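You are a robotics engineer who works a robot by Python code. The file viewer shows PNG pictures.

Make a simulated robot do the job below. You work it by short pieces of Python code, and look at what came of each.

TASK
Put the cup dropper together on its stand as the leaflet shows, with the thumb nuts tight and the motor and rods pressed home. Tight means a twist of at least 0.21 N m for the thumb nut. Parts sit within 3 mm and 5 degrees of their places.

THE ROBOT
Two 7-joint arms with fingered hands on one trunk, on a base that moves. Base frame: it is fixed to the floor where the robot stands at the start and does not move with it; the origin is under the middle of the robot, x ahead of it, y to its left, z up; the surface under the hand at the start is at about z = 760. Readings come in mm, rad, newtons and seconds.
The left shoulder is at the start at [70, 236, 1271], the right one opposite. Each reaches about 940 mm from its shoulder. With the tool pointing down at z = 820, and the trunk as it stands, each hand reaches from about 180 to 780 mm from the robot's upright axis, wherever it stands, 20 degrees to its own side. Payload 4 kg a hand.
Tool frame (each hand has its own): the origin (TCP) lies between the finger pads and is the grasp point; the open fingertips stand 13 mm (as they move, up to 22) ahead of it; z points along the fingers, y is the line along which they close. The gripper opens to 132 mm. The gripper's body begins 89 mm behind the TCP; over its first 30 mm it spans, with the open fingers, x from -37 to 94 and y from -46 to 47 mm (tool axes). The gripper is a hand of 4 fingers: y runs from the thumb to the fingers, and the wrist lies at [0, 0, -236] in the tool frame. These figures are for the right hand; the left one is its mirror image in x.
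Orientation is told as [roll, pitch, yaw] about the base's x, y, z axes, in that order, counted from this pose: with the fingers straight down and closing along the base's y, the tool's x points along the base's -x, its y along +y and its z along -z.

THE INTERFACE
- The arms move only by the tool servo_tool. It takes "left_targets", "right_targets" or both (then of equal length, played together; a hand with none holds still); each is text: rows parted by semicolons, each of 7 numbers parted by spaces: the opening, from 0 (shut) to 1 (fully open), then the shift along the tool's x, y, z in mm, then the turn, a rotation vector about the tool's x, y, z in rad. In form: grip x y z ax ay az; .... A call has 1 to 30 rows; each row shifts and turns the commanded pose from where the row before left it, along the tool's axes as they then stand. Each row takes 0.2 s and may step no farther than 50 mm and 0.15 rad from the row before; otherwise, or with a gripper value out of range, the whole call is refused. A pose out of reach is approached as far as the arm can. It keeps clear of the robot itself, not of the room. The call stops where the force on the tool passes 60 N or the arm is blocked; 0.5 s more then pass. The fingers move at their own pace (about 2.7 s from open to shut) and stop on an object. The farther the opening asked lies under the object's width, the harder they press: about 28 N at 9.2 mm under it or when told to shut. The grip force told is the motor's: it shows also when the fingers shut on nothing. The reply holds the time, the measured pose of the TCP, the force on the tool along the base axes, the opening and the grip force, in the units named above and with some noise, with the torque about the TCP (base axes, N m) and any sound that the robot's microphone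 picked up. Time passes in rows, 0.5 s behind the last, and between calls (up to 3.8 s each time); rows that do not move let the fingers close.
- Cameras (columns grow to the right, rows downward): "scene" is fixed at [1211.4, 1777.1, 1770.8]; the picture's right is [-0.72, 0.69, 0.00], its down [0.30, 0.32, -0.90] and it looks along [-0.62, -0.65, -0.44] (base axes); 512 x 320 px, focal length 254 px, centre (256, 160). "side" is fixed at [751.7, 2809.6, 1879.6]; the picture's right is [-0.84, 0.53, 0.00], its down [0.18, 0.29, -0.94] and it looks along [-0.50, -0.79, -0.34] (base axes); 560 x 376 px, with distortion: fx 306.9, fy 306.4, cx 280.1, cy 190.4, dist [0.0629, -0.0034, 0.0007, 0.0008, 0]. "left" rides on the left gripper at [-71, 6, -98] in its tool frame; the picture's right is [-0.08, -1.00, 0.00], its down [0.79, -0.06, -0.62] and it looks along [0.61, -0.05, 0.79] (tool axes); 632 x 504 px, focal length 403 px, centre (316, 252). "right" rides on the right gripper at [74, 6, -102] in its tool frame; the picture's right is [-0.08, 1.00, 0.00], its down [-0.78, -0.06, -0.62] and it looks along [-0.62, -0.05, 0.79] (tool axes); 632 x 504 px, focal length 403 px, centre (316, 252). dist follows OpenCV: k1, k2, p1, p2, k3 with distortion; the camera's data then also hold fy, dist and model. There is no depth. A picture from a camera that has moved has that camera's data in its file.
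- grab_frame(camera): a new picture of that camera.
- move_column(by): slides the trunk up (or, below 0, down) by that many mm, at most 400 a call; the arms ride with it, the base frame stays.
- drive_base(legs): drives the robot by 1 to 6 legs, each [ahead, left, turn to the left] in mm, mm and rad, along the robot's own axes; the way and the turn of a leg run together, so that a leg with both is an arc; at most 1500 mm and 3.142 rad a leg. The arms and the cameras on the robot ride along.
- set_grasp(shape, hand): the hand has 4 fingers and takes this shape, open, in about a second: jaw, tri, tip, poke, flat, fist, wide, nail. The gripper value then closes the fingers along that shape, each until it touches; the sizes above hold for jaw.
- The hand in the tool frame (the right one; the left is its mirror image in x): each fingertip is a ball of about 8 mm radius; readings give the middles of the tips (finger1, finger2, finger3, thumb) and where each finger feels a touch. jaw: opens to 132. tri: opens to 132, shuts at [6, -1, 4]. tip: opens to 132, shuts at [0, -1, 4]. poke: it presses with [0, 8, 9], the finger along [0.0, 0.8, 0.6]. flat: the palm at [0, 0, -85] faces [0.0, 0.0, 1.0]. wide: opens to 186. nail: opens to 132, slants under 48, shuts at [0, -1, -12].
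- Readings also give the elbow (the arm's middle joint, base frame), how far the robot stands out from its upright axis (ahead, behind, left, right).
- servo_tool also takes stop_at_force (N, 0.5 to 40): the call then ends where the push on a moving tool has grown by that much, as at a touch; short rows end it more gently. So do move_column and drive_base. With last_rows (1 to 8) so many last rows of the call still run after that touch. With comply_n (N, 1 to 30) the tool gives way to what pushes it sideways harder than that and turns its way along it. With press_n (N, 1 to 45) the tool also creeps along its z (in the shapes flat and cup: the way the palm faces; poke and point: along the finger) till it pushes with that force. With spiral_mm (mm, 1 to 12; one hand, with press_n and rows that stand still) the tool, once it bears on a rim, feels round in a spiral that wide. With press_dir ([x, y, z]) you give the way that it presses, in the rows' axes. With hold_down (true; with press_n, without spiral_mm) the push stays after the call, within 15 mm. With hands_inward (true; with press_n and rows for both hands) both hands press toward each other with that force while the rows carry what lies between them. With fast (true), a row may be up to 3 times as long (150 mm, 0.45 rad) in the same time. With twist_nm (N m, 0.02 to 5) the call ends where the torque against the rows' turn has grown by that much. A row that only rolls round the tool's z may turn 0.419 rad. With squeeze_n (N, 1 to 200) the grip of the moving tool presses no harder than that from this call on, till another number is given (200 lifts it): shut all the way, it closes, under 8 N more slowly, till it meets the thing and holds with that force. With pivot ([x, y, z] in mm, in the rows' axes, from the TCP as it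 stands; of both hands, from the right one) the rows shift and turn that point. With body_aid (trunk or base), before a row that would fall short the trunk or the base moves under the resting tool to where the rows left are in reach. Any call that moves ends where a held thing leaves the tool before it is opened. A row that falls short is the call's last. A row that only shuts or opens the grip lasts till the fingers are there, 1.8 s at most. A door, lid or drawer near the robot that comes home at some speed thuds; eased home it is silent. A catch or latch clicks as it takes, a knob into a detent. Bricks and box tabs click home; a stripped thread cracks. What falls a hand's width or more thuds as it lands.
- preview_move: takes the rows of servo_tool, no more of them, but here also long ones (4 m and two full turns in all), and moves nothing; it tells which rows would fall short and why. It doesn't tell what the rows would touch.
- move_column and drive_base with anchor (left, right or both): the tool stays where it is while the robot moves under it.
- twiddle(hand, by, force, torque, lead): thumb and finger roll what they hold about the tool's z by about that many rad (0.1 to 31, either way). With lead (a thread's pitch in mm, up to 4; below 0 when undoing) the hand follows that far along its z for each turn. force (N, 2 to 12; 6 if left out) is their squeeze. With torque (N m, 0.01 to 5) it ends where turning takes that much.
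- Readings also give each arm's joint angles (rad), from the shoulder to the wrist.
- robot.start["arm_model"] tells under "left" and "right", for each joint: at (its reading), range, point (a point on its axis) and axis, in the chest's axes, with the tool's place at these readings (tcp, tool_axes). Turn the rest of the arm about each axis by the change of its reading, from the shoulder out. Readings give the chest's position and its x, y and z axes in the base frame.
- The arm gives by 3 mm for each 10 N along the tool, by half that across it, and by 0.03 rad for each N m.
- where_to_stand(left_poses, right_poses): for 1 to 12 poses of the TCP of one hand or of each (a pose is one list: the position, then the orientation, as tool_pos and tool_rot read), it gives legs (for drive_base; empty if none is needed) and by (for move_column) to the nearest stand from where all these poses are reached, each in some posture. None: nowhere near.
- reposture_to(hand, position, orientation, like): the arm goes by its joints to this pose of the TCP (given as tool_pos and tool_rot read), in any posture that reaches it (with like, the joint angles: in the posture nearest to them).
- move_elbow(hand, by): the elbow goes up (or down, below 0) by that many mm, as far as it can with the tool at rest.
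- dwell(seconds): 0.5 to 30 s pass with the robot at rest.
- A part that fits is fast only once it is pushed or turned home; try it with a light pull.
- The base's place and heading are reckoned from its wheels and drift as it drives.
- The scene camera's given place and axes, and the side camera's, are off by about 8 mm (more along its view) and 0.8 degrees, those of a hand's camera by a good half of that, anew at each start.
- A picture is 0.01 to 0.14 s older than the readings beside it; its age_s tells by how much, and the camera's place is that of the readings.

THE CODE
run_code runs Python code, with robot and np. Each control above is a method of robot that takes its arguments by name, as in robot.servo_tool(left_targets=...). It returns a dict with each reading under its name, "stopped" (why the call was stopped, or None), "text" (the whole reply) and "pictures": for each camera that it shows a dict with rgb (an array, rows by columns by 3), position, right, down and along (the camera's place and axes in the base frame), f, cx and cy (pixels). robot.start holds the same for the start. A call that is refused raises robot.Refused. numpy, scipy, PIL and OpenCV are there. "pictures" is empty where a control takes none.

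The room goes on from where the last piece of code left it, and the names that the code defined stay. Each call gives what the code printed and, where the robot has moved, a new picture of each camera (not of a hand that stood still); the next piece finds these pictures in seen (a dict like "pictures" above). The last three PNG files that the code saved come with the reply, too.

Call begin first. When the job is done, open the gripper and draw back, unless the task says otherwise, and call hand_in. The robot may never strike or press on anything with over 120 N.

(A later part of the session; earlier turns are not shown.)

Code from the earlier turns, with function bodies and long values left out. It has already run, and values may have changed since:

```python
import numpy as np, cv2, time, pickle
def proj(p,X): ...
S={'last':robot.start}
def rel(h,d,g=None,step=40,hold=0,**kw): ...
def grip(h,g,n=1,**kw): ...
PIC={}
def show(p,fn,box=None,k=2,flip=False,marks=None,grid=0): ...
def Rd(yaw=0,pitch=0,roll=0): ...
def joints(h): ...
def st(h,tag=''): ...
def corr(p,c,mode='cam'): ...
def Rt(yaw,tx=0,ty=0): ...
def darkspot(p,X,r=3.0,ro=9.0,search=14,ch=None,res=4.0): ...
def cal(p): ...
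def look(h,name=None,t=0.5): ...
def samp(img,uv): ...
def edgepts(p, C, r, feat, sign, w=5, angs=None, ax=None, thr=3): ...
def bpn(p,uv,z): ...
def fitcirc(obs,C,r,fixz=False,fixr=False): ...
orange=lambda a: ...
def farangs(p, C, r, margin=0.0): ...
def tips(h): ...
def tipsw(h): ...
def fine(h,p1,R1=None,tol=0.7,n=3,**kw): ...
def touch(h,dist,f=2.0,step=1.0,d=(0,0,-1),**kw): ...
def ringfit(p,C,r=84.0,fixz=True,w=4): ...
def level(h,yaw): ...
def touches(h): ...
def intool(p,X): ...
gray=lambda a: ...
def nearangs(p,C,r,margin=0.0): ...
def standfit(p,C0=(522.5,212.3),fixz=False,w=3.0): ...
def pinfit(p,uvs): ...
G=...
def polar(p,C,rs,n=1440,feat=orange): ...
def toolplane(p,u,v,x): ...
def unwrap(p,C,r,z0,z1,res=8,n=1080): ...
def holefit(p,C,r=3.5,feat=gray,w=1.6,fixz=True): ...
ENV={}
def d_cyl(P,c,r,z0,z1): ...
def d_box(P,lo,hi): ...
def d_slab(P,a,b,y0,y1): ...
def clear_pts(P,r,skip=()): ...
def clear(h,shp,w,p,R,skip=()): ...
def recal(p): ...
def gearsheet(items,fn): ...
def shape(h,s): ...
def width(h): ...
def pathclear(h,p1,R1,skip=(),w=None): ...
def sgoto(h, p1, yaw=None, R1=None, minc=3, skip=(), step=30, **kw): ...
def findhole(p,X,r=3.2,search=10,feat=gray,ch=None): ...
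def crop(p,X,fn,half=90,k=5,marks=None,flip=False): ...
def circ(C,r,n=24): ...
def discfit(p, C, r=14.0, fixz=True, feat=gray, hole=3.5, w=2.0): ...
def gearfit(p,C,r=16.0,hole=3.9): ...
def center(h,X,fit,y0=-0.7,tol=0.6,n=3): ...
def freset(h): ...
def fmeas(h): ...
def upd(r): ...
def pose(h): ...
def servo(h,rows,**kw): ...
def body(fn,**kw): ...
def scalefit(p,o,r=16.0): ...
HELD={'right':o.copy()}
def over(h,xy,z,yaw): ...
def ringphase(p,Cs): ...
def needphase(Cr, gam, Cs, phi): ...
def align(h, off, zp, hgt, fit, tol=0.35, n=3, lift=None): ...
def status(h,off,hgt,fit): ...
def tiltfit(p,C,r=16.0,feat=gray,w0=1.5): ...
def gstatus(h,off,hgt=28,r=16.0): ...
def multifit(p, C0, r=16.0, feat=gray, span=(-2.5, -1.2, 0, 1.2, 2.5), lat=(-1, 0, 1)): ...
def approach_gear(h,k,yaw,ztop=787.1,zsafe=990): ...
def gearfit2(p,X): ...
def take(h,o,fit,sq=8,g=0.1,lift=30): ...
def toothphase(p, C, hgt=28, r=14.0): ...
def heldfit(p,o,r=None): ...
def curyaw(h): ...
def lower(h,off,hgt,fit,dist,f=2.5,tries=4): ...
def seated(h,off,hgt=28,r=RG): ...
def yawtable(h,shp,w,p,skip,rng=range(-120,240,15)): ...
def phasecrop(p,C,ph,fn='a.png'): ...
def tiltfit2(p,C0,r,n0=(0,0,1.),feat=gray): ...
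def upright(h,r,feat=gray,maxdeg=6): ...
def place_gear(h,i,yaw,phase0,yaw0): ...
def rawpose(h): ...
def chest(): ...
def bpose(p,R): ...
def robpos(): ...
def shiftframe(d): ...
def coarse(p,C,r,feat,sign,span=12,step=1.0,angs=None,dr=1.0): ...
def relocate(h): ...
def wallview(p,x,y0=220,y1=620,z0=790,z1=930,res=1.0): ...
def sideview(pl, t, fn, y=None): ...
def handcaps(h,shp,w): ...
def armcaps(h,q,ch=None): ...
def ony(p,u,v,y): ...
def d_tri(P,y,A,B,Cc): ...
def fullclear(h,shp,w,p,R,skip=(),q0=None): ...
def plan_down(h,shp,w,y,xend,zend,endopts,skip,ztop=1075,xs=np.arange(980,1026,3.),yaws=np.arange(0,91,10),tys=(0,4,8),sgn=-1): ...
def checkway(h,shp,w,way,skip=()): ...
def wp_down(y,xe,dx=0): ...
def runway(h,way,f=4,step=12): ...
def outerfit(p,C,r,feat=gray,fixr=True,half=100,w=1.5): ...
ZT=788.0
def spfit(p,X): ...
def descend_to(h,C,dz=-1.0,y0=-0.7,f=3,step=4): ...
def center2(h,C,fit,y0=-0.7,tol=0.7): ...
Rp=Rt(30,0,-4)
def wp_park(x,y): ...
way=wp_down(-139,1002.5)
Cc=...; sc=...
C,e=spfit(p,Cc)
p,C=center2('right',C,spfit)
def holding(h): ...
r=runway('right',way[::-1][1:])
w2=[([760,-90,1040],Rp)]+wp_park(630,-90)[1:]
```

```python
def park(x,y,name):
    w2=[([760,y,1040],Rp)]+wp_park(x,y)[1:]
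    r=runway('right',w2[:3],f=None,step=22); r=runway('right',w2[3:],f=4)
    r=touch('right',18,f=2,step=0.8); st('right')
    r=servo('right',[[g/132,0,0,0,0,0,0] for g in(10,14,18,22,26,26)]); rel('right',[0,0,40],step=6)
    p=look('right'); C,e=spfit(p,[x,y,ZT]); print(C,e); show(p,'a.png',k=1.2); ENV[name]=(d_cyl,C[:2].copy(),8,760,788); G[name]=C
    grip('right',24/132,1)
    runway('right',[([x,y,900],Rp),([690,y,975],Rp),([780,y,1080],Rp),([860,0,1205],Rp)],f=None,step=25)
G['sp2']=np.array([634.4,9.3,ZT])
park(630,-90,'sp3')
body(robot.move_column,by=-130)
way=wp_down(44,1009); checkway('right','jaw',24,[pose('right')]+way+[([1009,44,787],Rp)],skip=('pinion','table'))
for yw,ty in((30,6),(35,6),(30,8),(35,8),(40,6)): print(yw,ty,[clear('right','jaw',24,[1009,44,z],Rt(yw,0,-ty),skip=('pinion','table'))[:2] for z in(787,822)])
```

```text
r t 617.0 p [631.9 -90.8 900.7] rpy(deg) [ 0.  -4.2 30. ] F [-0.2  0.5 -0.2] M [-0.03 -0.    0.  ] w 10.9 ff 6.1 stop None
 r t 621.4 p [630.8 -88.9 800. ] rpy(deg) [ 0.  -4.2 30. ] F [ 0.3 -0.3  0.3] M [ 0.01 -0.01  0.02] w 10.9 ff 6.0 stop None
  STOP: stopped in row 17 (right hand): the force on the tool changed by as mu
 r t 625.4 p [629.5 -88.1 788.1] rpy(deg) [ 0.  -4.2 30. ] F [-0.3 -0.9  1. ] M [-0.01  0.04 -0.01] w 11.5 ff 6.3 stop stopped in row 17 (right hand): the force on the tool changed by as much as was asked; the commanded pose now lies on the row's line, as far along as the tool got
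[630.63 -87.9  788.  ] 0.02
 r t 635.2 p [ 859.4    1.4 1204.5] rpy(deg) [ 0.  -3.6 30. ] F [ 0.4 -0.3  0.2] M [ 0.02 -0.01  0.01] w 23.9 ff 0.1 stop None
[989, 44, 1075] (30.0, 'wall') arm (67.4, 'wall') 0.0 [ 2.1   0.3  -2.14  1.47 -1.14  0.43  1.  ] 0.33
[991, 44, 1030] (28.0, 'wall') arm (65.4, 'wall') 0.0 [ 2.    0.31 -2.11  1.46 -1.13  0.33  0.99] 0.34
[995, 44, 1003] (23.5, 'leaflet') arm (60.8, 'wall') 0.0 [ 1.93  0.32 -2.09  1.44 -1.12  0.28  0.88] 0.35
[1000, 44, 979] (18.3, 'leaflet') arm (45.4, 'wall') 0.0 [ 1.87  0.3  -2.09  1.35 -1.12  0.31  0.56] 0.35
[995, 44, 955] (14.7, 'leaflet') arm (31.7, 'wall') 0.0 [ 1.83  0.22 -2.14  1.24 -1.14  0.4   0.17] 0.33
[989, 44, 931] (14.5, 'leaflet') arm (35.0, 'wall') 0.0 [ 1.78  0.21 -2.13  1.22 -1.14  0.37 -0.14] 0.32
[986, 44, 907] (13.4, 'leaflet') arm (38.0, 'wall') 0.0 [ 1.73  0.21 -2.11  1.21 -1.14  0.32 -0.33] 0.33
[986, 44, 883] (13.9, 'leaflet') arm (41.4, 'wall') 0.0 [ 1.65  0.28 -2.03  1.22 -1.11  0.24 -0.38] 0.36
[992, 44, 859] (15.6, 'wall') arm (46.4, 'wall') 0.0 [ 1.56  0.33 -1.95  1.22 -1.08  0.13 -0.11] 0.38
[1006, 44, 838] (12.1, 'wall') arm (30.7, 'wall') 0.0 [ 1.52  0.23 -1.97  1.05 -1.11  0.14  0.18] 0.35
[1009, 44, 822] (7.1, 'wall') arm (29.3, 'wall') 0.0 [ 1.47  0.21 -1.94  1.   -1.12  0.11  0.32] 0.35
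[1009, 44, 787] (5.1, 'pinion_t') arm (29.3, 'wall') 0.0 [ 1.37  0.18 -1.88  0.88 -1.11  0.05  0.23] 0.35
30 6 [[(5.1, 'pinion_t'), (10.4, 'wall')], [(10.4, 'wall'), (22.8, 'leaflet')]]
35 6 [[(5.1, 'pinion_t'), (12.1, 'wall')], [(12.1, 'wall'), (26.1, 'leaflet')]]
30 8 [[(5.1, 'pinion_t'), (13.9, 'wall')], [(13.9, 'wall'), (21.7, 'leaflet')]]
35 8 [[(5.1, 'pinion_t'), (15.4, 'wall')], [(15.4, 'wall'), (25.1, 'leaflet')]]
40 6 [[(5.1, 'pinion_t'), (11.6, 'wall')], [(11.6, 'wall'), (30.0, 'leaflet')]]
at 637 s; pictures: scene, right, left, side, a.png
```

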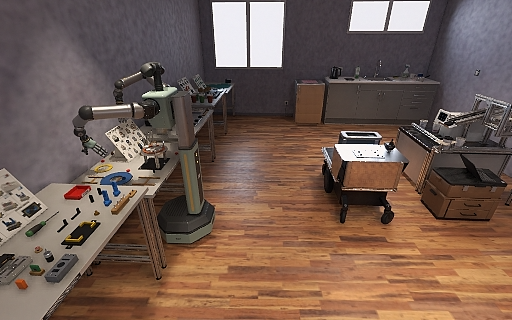

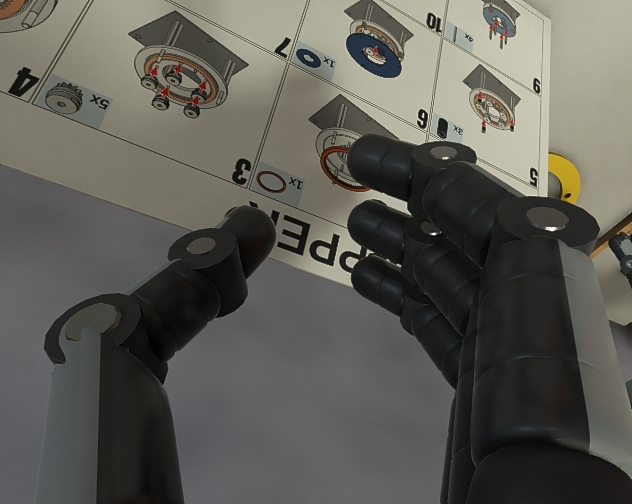

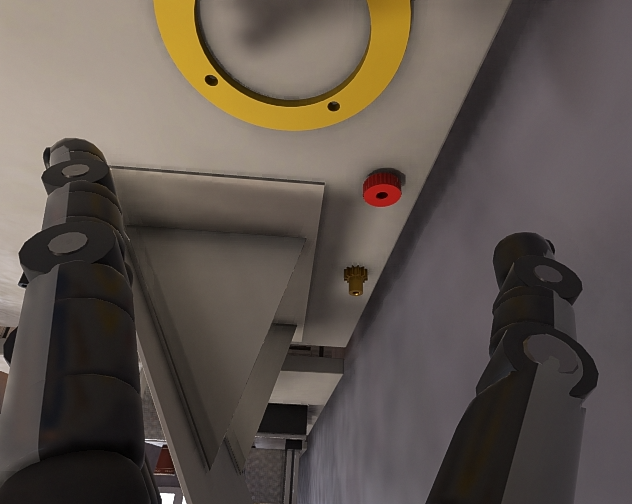

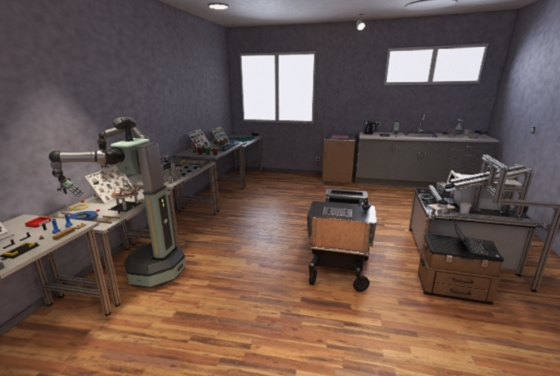

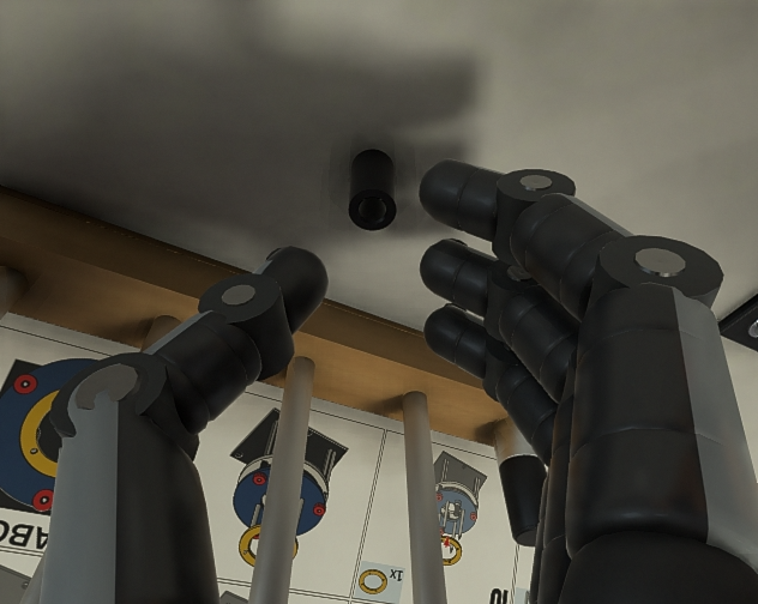

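```python
Rq=Rt(35,0,-7)
way=wp_down(44,1009)[:-2]+[([1002,44,838],Rt(42,0,-7)),([1009,44,822],Rq)]; checkway('right','jaw',24,way[-4:]+[([1009,44,787],Rq)],skip=('pinion','pinion_t','table'))
sgoto('right',way[0][0],R1=way[0][1]); r=runway('right',way[1:]); assert not r['stopped']
brass=lambda a:a[...,0]-a[...,2]
def pifit(p,X):
    C,rr,e=outerfit(p,X,8.0,feat=brass,half=70); return C,round(e,2)
p=look('right'); f=findhole(p,[1009,44.2,ZT],r=3.3,search=8,ch=0) ; print(f); C,e=pifit(p,[1009,44.2,ZT] if f is None else f[0]); print(C,e)
crop(p,C,'a.png',half=100,k=4,marks=circ(C,8,12))
```

```text
[992, 44, 859] (15.6, 'wall') arm (46.4, 'wall') 0.0 [ 1.56  0.33 -1.95  1.22 -1.08  0.13 -0.11] 0.38
[1002, 44, 838] (16.9, 'wall') arm (38.1, 'leaflet') 0.0 [ 1.5   0.3  -1.91  1.15 -1.08  0.06  0.16] 0.38
[1009, 44, 822] (13.8, 'wall') arm (33.3, 'leaflet') 0.0 [ 1.45  0.28 -1.89  1.08 -1.09  0.03  0.23] 0.38
[1009, 44, 787] (13.8, 'wall') arm (24.6, 'leaflet') 0.0 [ 1.35  0.25 -1.82  0.98 -1.08 -0.03  0.15] 0.39
 r t 650.2 p [1011.2   42.7  823.2] rpy(deg) [ 0.2 -7.3 35. ] F [-0.  -1.1  0.1] M [ 0.02  0.05 -0.03] w 23.9 ff 0.0 stop None
(array([1006.99,   44.26,  788.  ]), np.float64(3.469580046930217), np.float64(0.07411856696281882))
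[1007.45   44.39  788.  ] 0.0
at 651 s; pictures: scene, right, side, a.png
```

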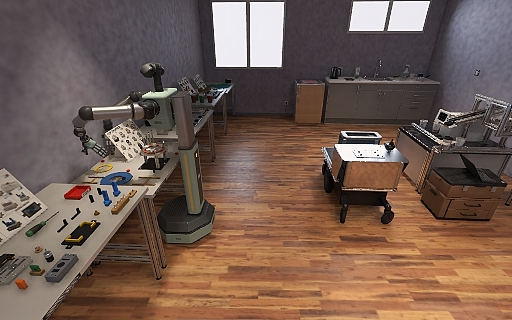

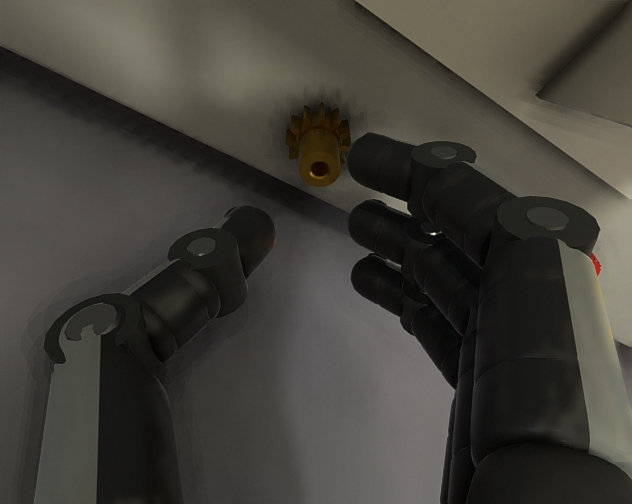

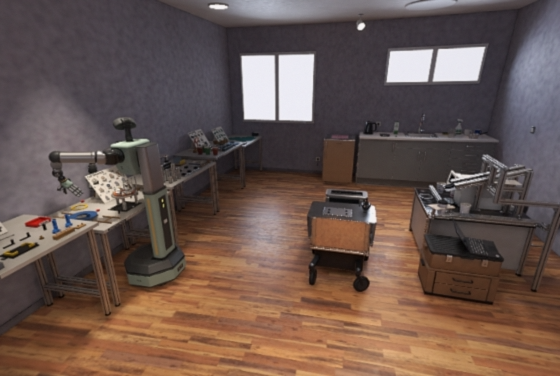

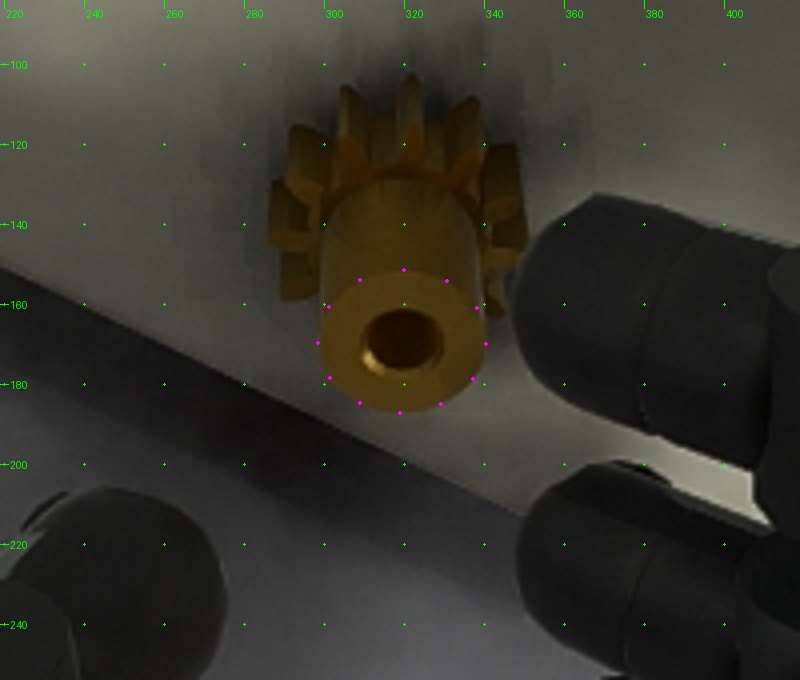

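```python
r=descend_to('right',C); p,C=center2('right',C,pifit)
r=grip('right',0.04,5,squeeze_n=7); print(width('right'),S['last']['right_finger_force'],touches('right'))
rel('right',[0,0,33],step=5); print(width('right'),S['last']['right_finger_force'],touches('right')); assert holding('right')
r=runway('right',way[::-1][1:]); del ENV['pinion'],ENV['pinion_t']; assert holding('right') and not r['stopped']
runway('right',[([860,-100,1075],Rq)],f=None,step=25); body(robot.move_column,by=130)
Rp=Rq
w2=[([760,-175,1040],Rp)]+wp_park(625,-175)[1:]; checkway('right','jaw',24,[pose('right')]+w2)
```

```text
off [-1.11 -0.13  0.14] 0.02 top-TCP 1.0
  off [ 0.14 -0.18 -0.02] 0.0 top-TCP 1.2
10.8 6.7 [None, [0.9, 8.4, 5.9], None, [-1.4, -7.4, 4.0]]
10.7 6.9 [None, [0.5, 8.4, 5.2], None, [-1.7, -6.2, 4.2]]
 r t 670.3 p [ 989.5   44.2 1076.7] rpy(deg) [-0.3 -7.6 10.1] F [-0.3 -0.4 -1. ] M [-0.01 -0.01  0.01] w 10.1 ff 7.2 stop None
 r t 673.0 p [ 859.8  -98.1 1072.3] rpy(deg) [ 0.2 -7.2 34.8] F [-0.2  0.9 -0.6] M [-0.01 -0.01 -0.02] w 9.6 ff 6.2 stop None
[760, -175, 1040] (104.3, 'rod3') arm (273.8, 'leaflet') 0.0 [ 1.63  1.31 -1.86  2.24 -1.26 -0.17  0.3 ] 0.21
[690, -175, 975] (46.6, 'rod3') arm (239.2, 'rstuff') 0.1 [ 1.02  1.42 -1.5   2.33 -1.14 -0.41  0.2 ] 0.18
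[625, -175, 900] (38.3, 'rod3') arm (187.5, 'rstuff') 0.0 [ 0.25  1.44 -1.07  2.3  -0.83 -0.61 -0.07] 0.22
[625, -175, 800] (25.2, 'table') arm (120.2, 'rstuff') 0.0 [ 0.09  1.24 -1.07  2.01 -0.6  -0.64 -0.35] 0.5
at 675 s; pictures: scene, right, left, side
```

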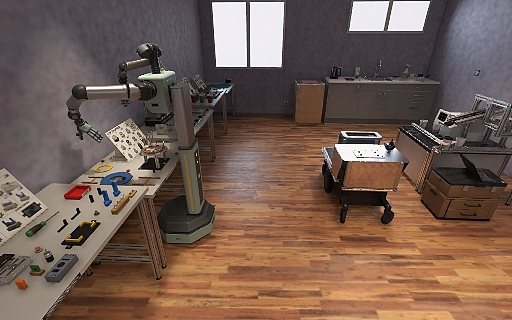

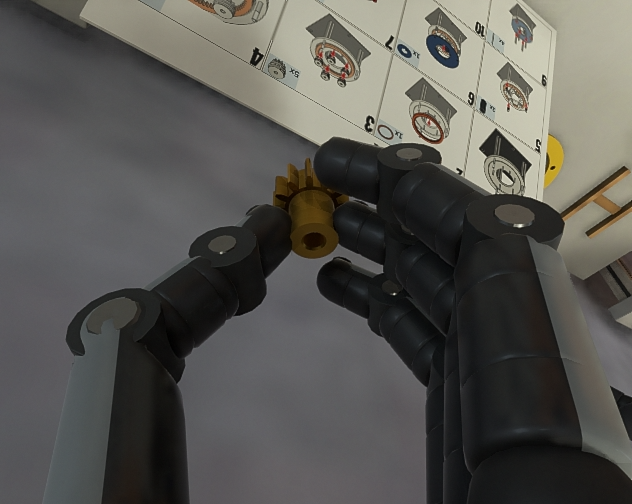

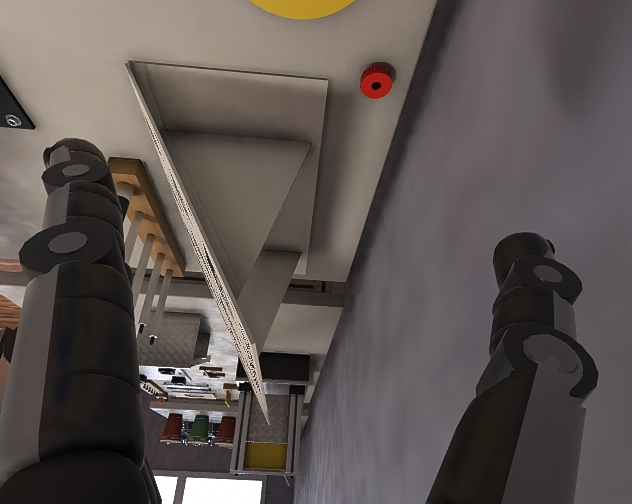

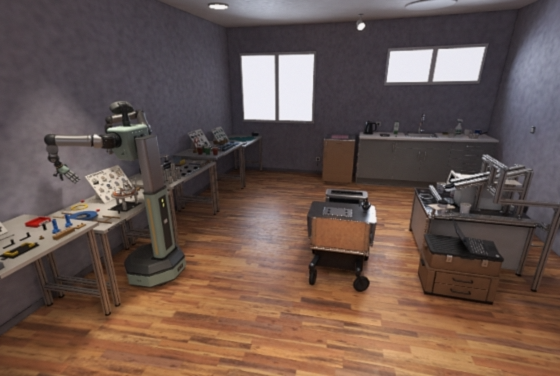

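```python
w2=[([760,-10,1040],Rp),([690,-10,975],Rp),([600,-10,880],Rp),([545,-10,830],Rp),([545,-10,800],Rp)]; checkway('right','jaw',24,[pose('right')]+w2)
```

```text
[760, -10, 1040] (104.4, 'rod0') arm (273.8, 'leaflet') 0.0 [ 1.77  0.74 -2.05  2.3  -1.14 -0.2   0.89] 0.22
[690, -10, 975] (44.5, 'rod0') arm (257.9, 'rod0') 0.1 [ 1.52  0.74 -2.06  2.38 -1.14 -0.5   0.94] 0.13
[600, -10, 880] (36.9, 'rod0') arm (203.2, 'rod0') 0.1 [ 0.92  0.82 -1.87  2.31 -1.11 -0.92  0.7 ] 0.21
[545, -10, 830] (55.2, 'table') arm (133.5, 'rstuff') 0.0 [ 0.05  0.93 -1.19  2.23 -0.73 -1.16 -0.13] 0.28
[545, -10, 800] (25.2, 'table') arm (127.3, 'rstuff') 0.0 [ 0.01  0.92 -1.22  2.14 -0.48 -1.12 -0.36] 0.37
at 675 s; pictures: none, as the robot has not moved
```

```python
r=runway('right',w2[:4],f=None,step=20); r=runway('right',w2[4:],f=4)
r=touch('right',18,f=2,step=0.8); st('right')
r=servo('right',[[g/132,0,0,0,0,0,0] for g in(10,14,18,22,26,26)]); rel('right',[0,0,40],step=6)
p=look('right'); C,e=pifit(p,[545,-10,ZT]); print(C,e); show(p,'a.png',k=1.2); ENV['pinion']=(d_cyl,C[:2].copy(),8,760,788); ENV['pinion_t']=(d_cyl,C[:2].copy(),14,760,770); G['pinion']=C
runway('right',[([600,-10,880],Rp),([690,-10,975],Rp),([760,-10,1060],Rd(np.radians(40))),([800,-40,1205],Rd(np.radians(40)))],f=None,step=25); print(joints('right'))
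body(robot.move_column,by=-130)
pl=look('left'); red=lambda a:a[...,0]-a[...,1]
print(outerfit(pl,[1005,200,774],14,feat=red,fixr=False,half=80,w=3),findhole(pl,[1005,200,774],r=4,ch=0,feat=lambda a:a[...,0]))
for shp in('jaw','tip+'):
    res=[]
    for yw in range(60,200,10):
        for ty in(0,4,8,12):
            c=clear('left',shp,40,[1005,200,772],Rt(yw,0,ty),skip=('nutA','table'))[0]; res.append((c[0],yw,ty,c[1]))
    res.sort(reverse=True); print(shp,res[:6])
```

```text
r t 681.5 p [544.3 -10.4 832.1] rpy(deg) [ 0.1 -7.2 35.4] F [-0.3  0.7 -0.8] M [0.04 0.01 0.03] w 9.6 ff 6.5 stop None
 r t 683.2 p [545.4 -10.5 798.6] rpy(deg) [ 0.1 -7.  34.8] F [ 0.  -0.3 -0.3] M [0.03 0.01 0.03] w 9.6 ff 6.7 stop None
  STOP: stopped in row 15 (right hand): the force on the tool changed by as mu
 r t 686.8 p [546.2  -9.5 786.4] rpy(deg) [-0.3 -6.7 34.8] F [ 0.5  0.1 -0.6] M [ 0.01 -0.02  0.01] w 9.7 ff 7.0 stop stopped in row 15 (right hand): the force on the tool changed by as much as was asked; the commanded pose now lies on the row's line, as far along as the tool got
[546.56  -9.08 788.  ] 0.01
 r t 696.0 p [ 799.2  -41.8 1205.3] rpy(deg) [ 0.  -0.4 39.6] F [-1.6 -0.  -0.2] M [ 0.01 -0.01 -0.02] w 24.3 ff 0.0 stop None
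[ 2.27  0.72 -2.07  2.19 -1.26  0.41  0.72]
(array([1005.38,  200.14,  774.  ]), np.float64(14.104367511564343), np.float64(0.03719654665115968)) (array([1005.31,  200.5 ,  774.  ]), np.float64(4.198254846070786), np.float64(0.08296349836001804))
jaw [(17.9, 150, 8, 'wall'), (15.5, 160, 8, 'wall'), (15.1, 140, 12, 'wall'), (13.3, 170, 8, 'leaflet'), (12.9, 140, 8, 'wall'), (12.4, 190, 8, 'leaflet')]
tip+ [(12.1, 180, 8, 'leaflet'), (7.7, 190, 8, 'wall'), (7.2, 170, 8, 'gus1'), (6.3, 190, 4, 'wall'), (6.3, 170, 4, 'wall'), (5.7, 180, 4, 'wall')]
at 699 s; pictures: scene, right, left, side, a.png
```

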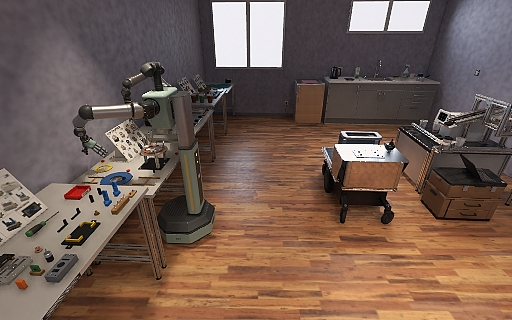

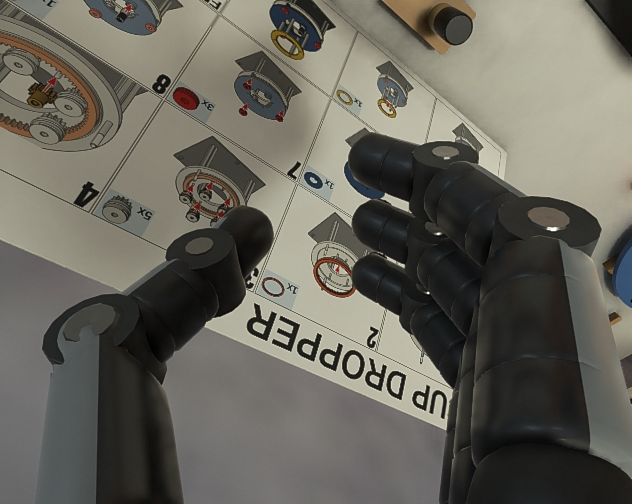

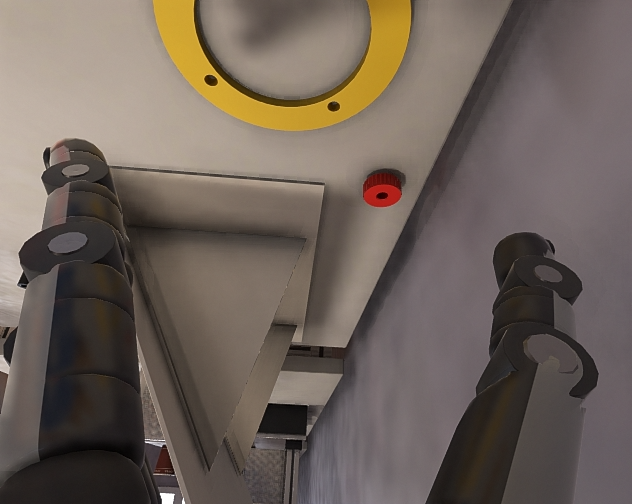

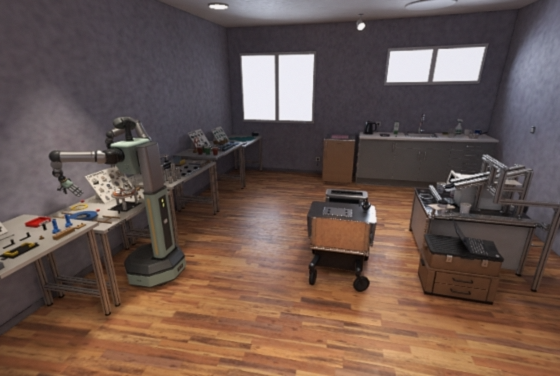

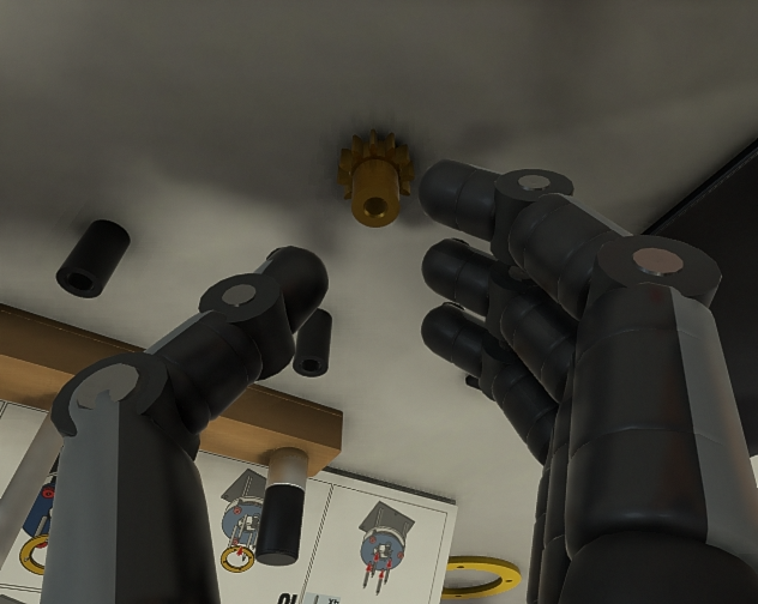

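```python
grip('left',40/132,2); Rn=Rt(150,0,5.5); print(Rn[:,2])
wl=[([950,330,900],Rn),([1003,300,815],Rn),([1005,200,810],Rn),([1005,200,776],Rn)]
ENV['yellow']=(d_cyl,(929,322),64,760,767)
checkway('left','jaw',40,[pose('left')]+wl,skip=('nutA','table'))
```

```text
[ 0.08 -0.05 -1.  ]
[950, 330, 900] (47.0, 'wall') arm (93.7, 'wall') 0.0 [ 1.71  0.52 -2.02  1.54 -1.11  0.08  0.49] 0.36
[1003, 300, 815] (15.6, 'wall') arm (40.7, 'wall') 0.0 [ 1.45  0.32 -1.9   1.08 -1.1   0.04  0.27] 0.37
[1005, 200, 810] (13.6, 'wall') arm (30.5, 'leaflet') 0.0 [ 1.41  0.07 -1.9   0.88 -1.12  0.06  0.33] 0.34
[1005, 200, 776] (13.6, 'wall') arm (25.6, 'leaflet') 0.0 [ 1.32  0.03 -1.82  0.75 -1.12 -0.01  0.22] 0.35
at 701 s; pictures: scene, left, side
```

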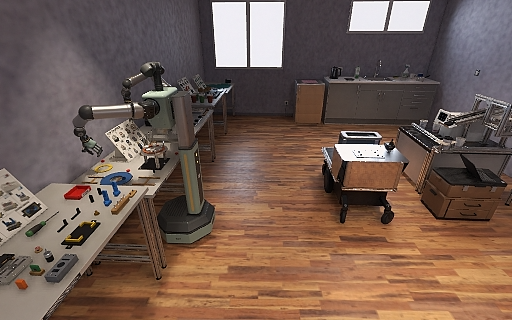

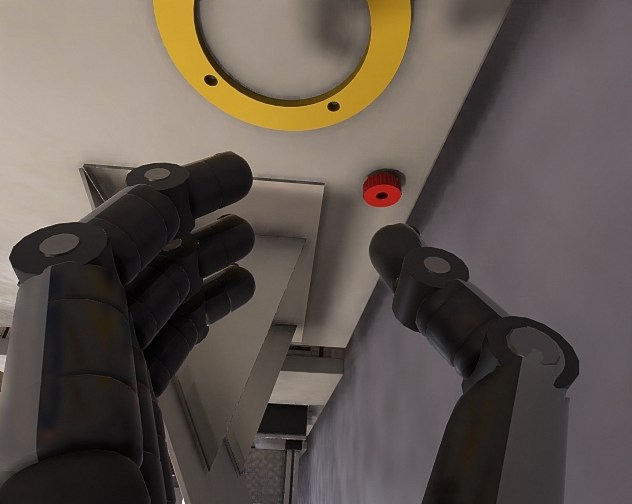

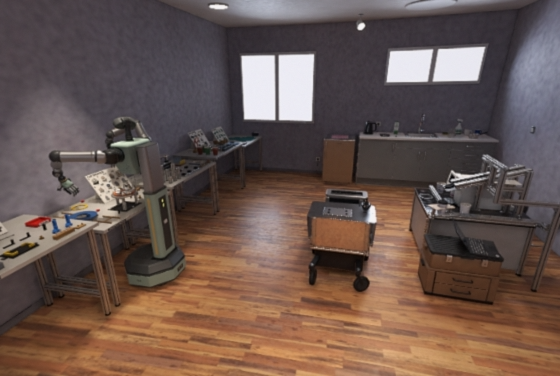

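```python
ZN=774.7
def nutfit(p,X):
    C,rr,e=outerfit(p,X,14.0,feat=red,half=75,w=2.5); return C,round(e,2)
runway('left',wl[:1],f=None); r=runway('left',wl[1:3]); assert not r['stopped']
p=look('left'); Cc,sc=coarse(p,[1005,200,ZN],14,red,-1,span=8); C,e=nutfit(p,Cc); print(Cc,C,e)
r=descend_to('left',C,dz=1.0); st('left'); p,C=center2('left',C,nutfit); show(p,'a.png',k=1.3)
r=grip('left',16/132,5,squeeze_n=8); print(width('left'),S['last']['left_finger_force'],touches('left'))
rel('left',[0,0,33],step=5); print(width('left'),S['last']['left_finger_force'],touches('left')); show(look('left'),'b.png',k=1.3)
```

```text
l t 704.1 p [950.4 329.9 899.7] rpy(deg) [  0.4   5.4 149.8] F [-0.1  0.2 -0.6] M [ 0.01 -0.01 -0.03] w 40.6 ff 0.1 stop None
 l t 713.4 p [1006.3  199.9  810.6] rpy(deg) [ -0.4   5.7 150.1] F [0.7 0.6 0.5] M [ 0.02 -0.01  0.02] w 40.6 ff 0.0 stop None
[1005.   201.   774.7] [1005.31  200.57  774.7 ] 0.01
 l t 716.5 p [1005.   200.5  776.3] rpy(deg) [ -0.3   5.7 150.1] F [-0.3 -0.3  3.2] M [-0.02  0.11 -0.01] w 40.9 ff 0.1 stop None
  off [0.92 0.52 0.09] 0.01 top-TCP -1.6
  off [1.17 0.06 0.11] 0.02 top-TCP -2.1
  off [-0.33 -0.08 -0.03] 0.01 top-TCP -2.1
24.0 8.0 [None, [0.0, 14.4, 4.3], None, [0.1, -11.6, 2.5]]
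23.9 8.4 [None, [-0.1, 15.3, 5.5], None, [0.4, -12.2, 3.7]]
at 723 s; pictures: scene, left, side, a.png, b.png
```

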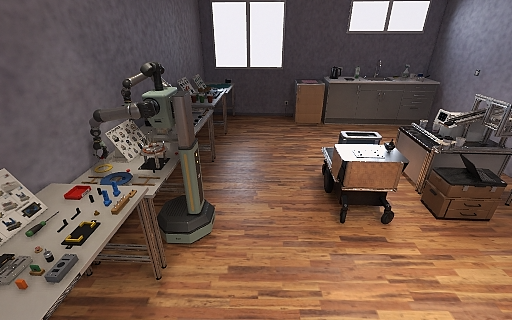

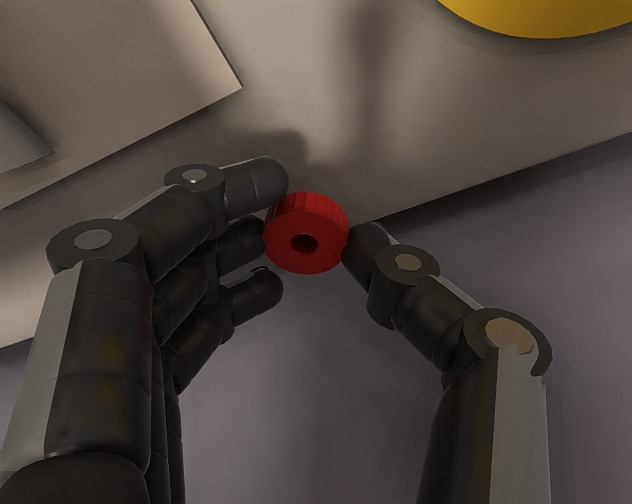

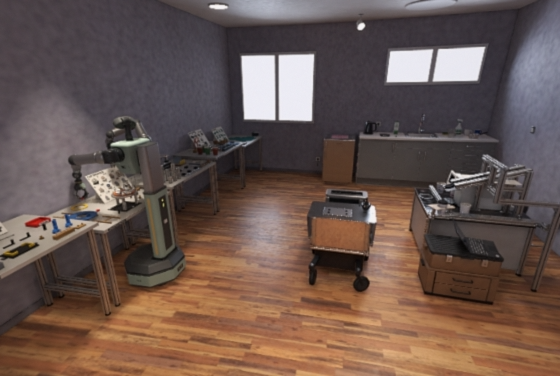

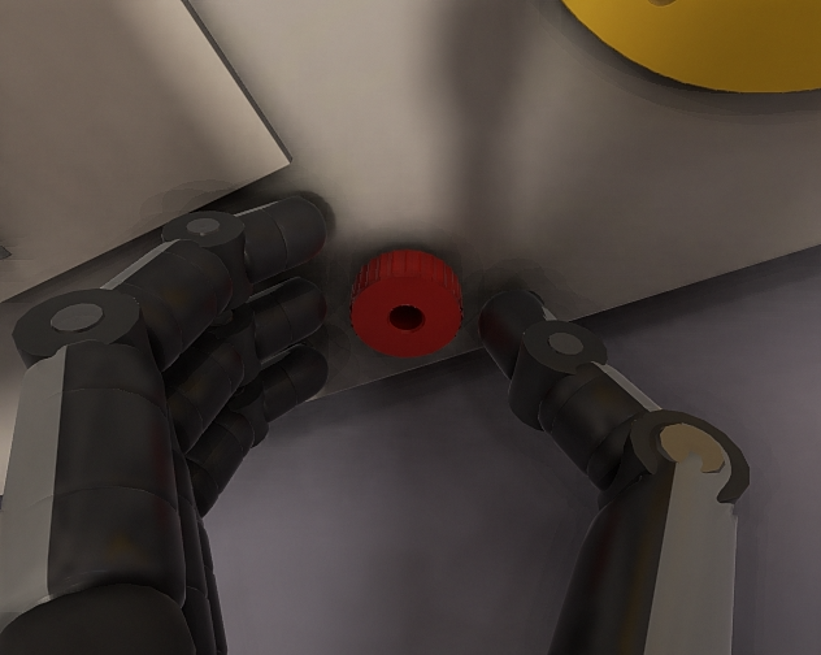

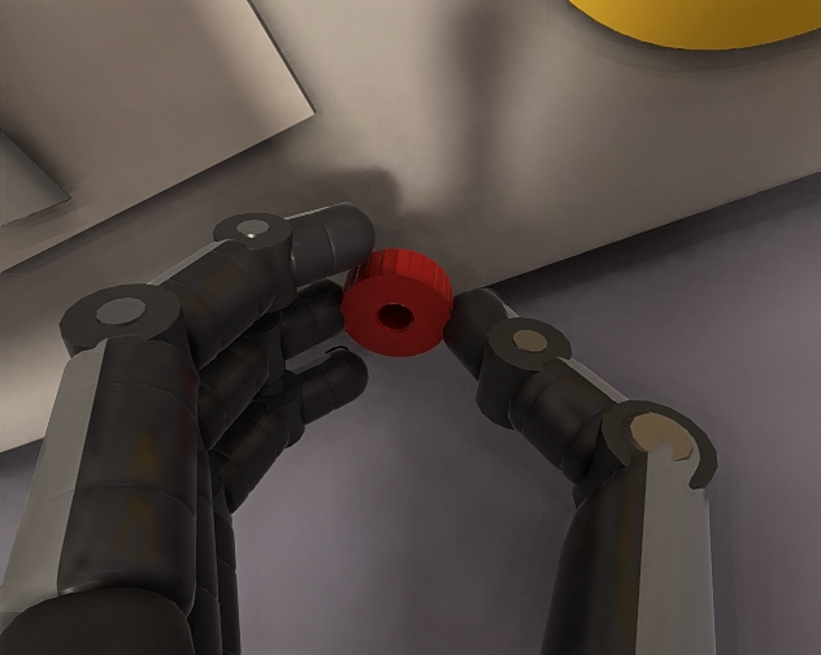

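```python
del ENV['nutA']
wl=[([1003,300,815],Rn),([900,320,830],Rn),([765,285,810],Rn),([765,285,786],Rn)]; checkway('left','jaw',36,[pose('left')]+wl,skip=('table',))
r=runway('left',wl[:1]); r=runway('left',wl[1:3],f=None); r=runway('left',wl[3:])
r=touch('left',14,f=2,step=0.8); st('left')
r=servo('left',[[g/132,0,0,0,0,0,0] for g in(22,26,30,34,40,40)]); rel('left',[0,0,40],step=6)
p=look('left'); Cc,sc=coarse(p,[765,285,ZN],14,red,-1,span=8); C,e=nutfit(p,Cc); print(C,e); G['nutA']=C; ENV['nutA']=(d_cyl,C[:2].copy(),14,760,775)
sgoto('left',[850,350,900],150); shape('left','wide'); sgoto('left',[900,345,900],150); p=look('left','y1')
yel=lambda a:(a[...,0]+a[...,1])/2-a[...,2]
def yfit(obs_pics,C,r=63,fixz=False,fixr=False):
    C=np.array(C,float)
    for it in range(3):
        obs=[(q,edgepts(q,C,r,yel,-1,w=4 if it==0 else 1.5,angs=farangs(q,C,r),thr=8)[0]) for q in obs_pics]
        C,r,e=fitcirc(obs,C,r,fixz=fixz,fixr=fixr)
    return C,r,e
print(yfit([p,PIC['bk1'],PIC['bk2'],PIC['bk3']],[929,322,766]))
show(p,'a.png',k=1.5)
```

```text
[1003, 300, 815] (13.6, 'wall') arm (40.7, 'wall') 0.0 [ 1.44  0.32 -1.9   1.07 -1.1   0.04  0.26] 0.37
[900, 320, 830] (15.6, 'wall') arm (109.5, 'leaflet') 0.0 [ 1.51  0.57 -1.94  1.64 -1.09 -0.12  0.52] 0.38
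[765, 285, 810] (41.6, 'leaflet') arm (141.1, 'stud0') 0.0 [ 1.45  0.59 -2.    2.04 -1.1  -0.38  0.85] 0.37
[765, 285, 786] (41.7, 'leaflet') arm (129.0, 'stud0') 0.0 [ 1.36  0.6  -1.96  1.99 -1.09 -0.43  0.79] 0.37
 l t 728.5 p [1003.   300.3  813.9] rpy(deg) [ -0.1   5.2 150. ] F [ 0.4 -0.2  0.6] M [ 0.01  0.02 -0.01] w 20.5 ff 8.3 stop None
 l t 733.0 p [764.2 285.3 810.2] rpy(deg) [  0.2   5.7 150.2] F [ 0.  -0.3  0.6] M [-0.01 -0.04 -0.01] w 20.5 ff 7.6 stop None
 l t 734.4 p [765.1 284.8 785.7] rpy(deg) [ -0.1   5.  150.1] F [-0.4  0.2  0.7] M [-0.01 -0.    0.01] w 20.5 ff 8.1 stop None
  STOP: stopped in row 14 (left hand): the force on the tool changed by as muc
 l t 737.8 p [765.2 284.5 778.3] rpy(deg) [ -0.1   5.3 150.2] F [-0.1 -0.   0.5] M [0.01 0.02 0.  ] w 20.5 ff 8.5 stop stopped in row 14 (left hand): the force on the tool changed by as much as was asked; the commanded pose now lies on the row's line, as far along as the tool got
[763.66 284.29 774.7 ] 0.01
(array([928.26, 320.05, 767.73]), np.float64(65.66779199879869), np.float64(0.2301706547542679))
at 746 s; pictures: scene, left, side, a.png
```

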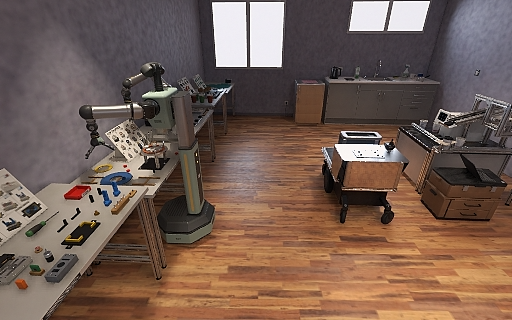

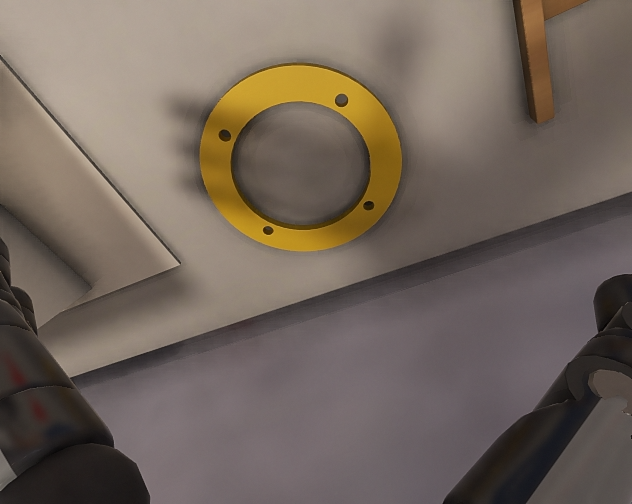

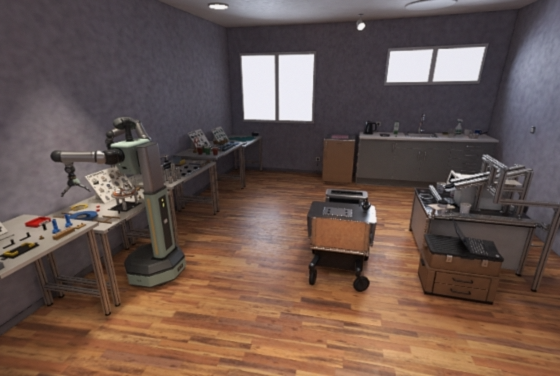

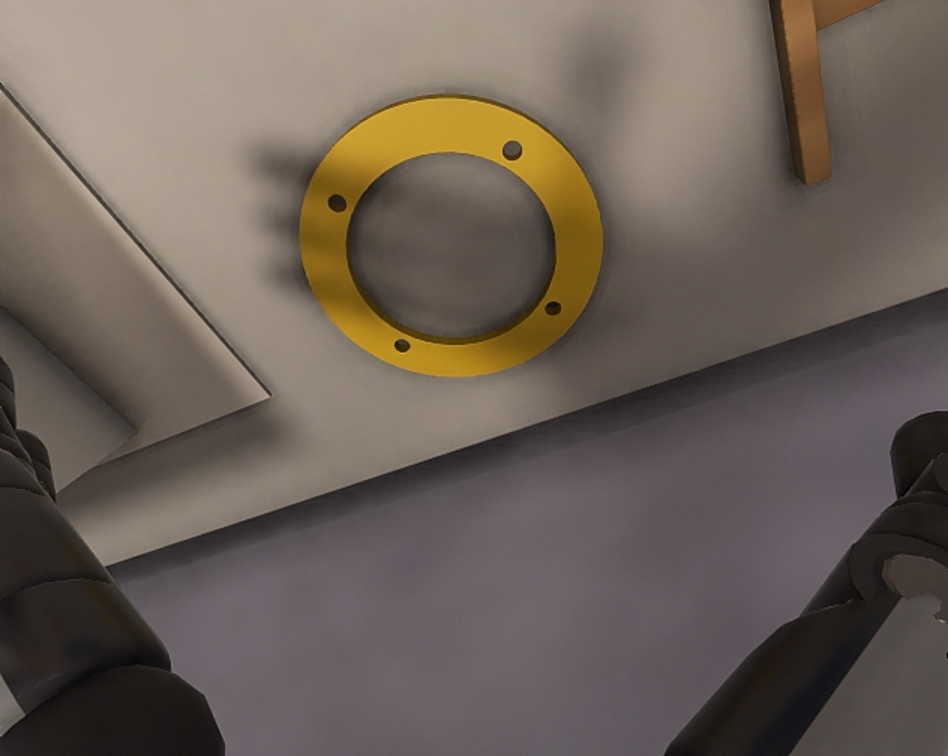

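```python
RY=66.0
def yfit1(p,C,fixz=True):
    C,r,e=yfit([p],C,RY,fixz=fixz,fixr=True); return C,round(e,2)
grip('left',148/186,2); print(tips('left').ravel())
sgoto('left',[928.3,320,800],150,skip=('yellow',)); p=look('left'); C,e=yfit1(p,[928.3,320,766]); print(C,e,yfit1(p,C,False)); t,R=p['tool']
d=C-t-R@[0,-0.5,0]; rel('left',[d[0],d[1],0],hold=1); rel('left',[0,0,-22],step=5,stop_at_force=3)
grip('left',138/186,2); print(tips('left').ravel())
p=look('left'); C,e=yfit1(p,C); print(intool(p,C),e)
r=touch('left',14,f=2,step=0.8); st('left'); print(touches('left'),tipsw('left')[:,2])
r=grip('left',120/186,4,squeeze_n=10); st('left'); print(touches('left'),tips('left').ravel())
rel('left',[0,0,15],step=3); st('left'); print(touches('left'))
p=look('left'); C2,e=yfit1(p,C+[0,0,15],False); print(C2,intool(p,C2),e)
```

```text
[-22.9  82.3   0.1   0.4  81.7   0.6  23.1  81.8   0.2  -0.7 -84.1  -1.1]
[927.96 319.11 766.  ] 0.2 (array([927.52, 319.29, 766.46]), np.float64(0.08))
[-23.1  77.    4.1  -0.2  76.8   4.   23.3  76.2   4.2   0.4 -78.5   1.4]
[ 1.78  0.06 12.23] 0.38
  STOP: stopped in row 13 (left hand): the force on the tool changed by as muc
 l t 756.4 p [930.3 319.5 769.6] rpy(deg) [ -0.1   0.1 150.1] F [-1.  -0.2  1.2] M [-0.01  0.01  0.01] w 137.9 ff 0.1 stop stopped in row 13 (left hand): the force on the tool changed by as much as was asked; the commanded pose now lies on the row's line, as far along as the tool got
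[None, [0.0, 76.9, 10.9], None, [0.2, -78.5, 11.5]] [766.11 765.55 767.1  767.21]
 l t 757.7 p [929.4 318.6 771.4] rpy(deg) [  0.    0.2 150.1] F [ 0.2 -0.9  6.4] M [-0.05  0.03  0.  ] w 128.6 ff 9.8 stop None
[[-22.0, 68.1, 10.3], [-1.8, 66.4, 6.2], [22.0, 71.9, 13.1], [1.0, -66.7, 6.4]] [-23.   69.7   6.7   0.6  71.2   5.   23.1  69.3   6.7   1.  -73.8   4.3]
 l t 759.0 p [929.1 318.8 786.3] rpy(deg) [ -0.1   0.1 150.1] F [-0.3  0.4 -1. ] M [-0.01  0.01 -0.06] w 127.1 ff 10.3 stop None
[[-20.0, 61.8, 5.8], [-0.7, 64.7, 5.7], [20.6, 61.8, 5.0], [0.6, -65.8, 7.7]]
[929.06 318.41 779.46] [0.19 0.37 6.85] 0.18
at 760 s; pictures: scene, left, side
```

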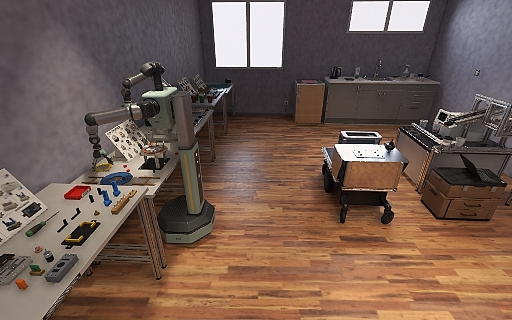

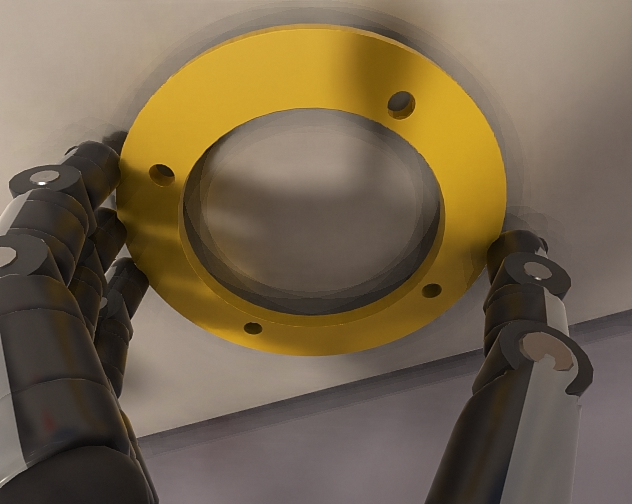

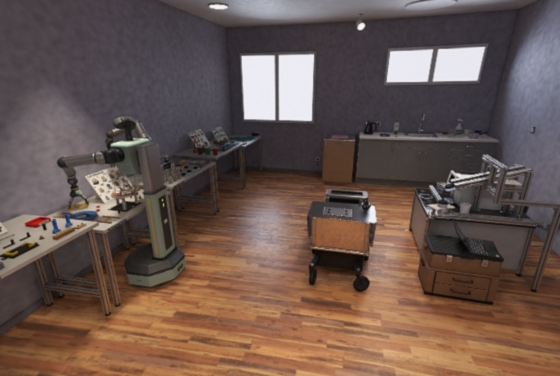

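```python
del ENV['yellow']; HELD['left']=intool(p,C2)
rel('left',[0,0,85],step=12); sgoto('left',[880,440,880],150,step=15); print(touches('left'))
body(robot.drive_base,legs=[[-230,0,0]]); print(robpos()); st('left'); st('right'); print(touches('left'))
sgoto('right',[520,120,1030],90); shape('right','tip'); p,Cs=relocate('right'); show(p,'a.png',k=1.3)
sgoto('left',[487,500,860],175,step=15); p=look('left'); show(p,'b.png',k=1.5,grid=50,marks=proj(p,np.array([[403,451,772],[572,451,772],[403,549,772],[572,549,772]])))
```

```text
[[-19.9, 60.8, 4.6], [-0.5, 64.2, 5.2], [21.4, 60.0, 4.2], [0.5, -66.5, 6.7]]
(array([137.12, 151.84,   0.  ]), 0.0040000000000000036)
 l t 766.0 p [653.9 438.5 879. ] rpy(deg) [ -0.1   0.2 150. ] F [-0.   0.3 -0.4] M [-0.04  0.01 -0.04] w 125.6 ff 10.4 stop None
 r t 766.0 p [ 570.4  -43.6 1075.1] rpy(deg) [-0.2 -0.5 39.6] F [-0.9  0.1  1.3] M [ 0.06 -0.01  0.01] w 24.3 ff 0.1 stop None
[[-19.8, 61.3, 5.1], [0.0, 64.3, 4.0], [19.6, 60.8, 5.8], [1.3, -66.4, 6.5]]
  stand seen at [524.5  210.5  895.78] 0.1 95 18.1
at 773 s; pictures: scene, right, left, side, a.png, b.png
```

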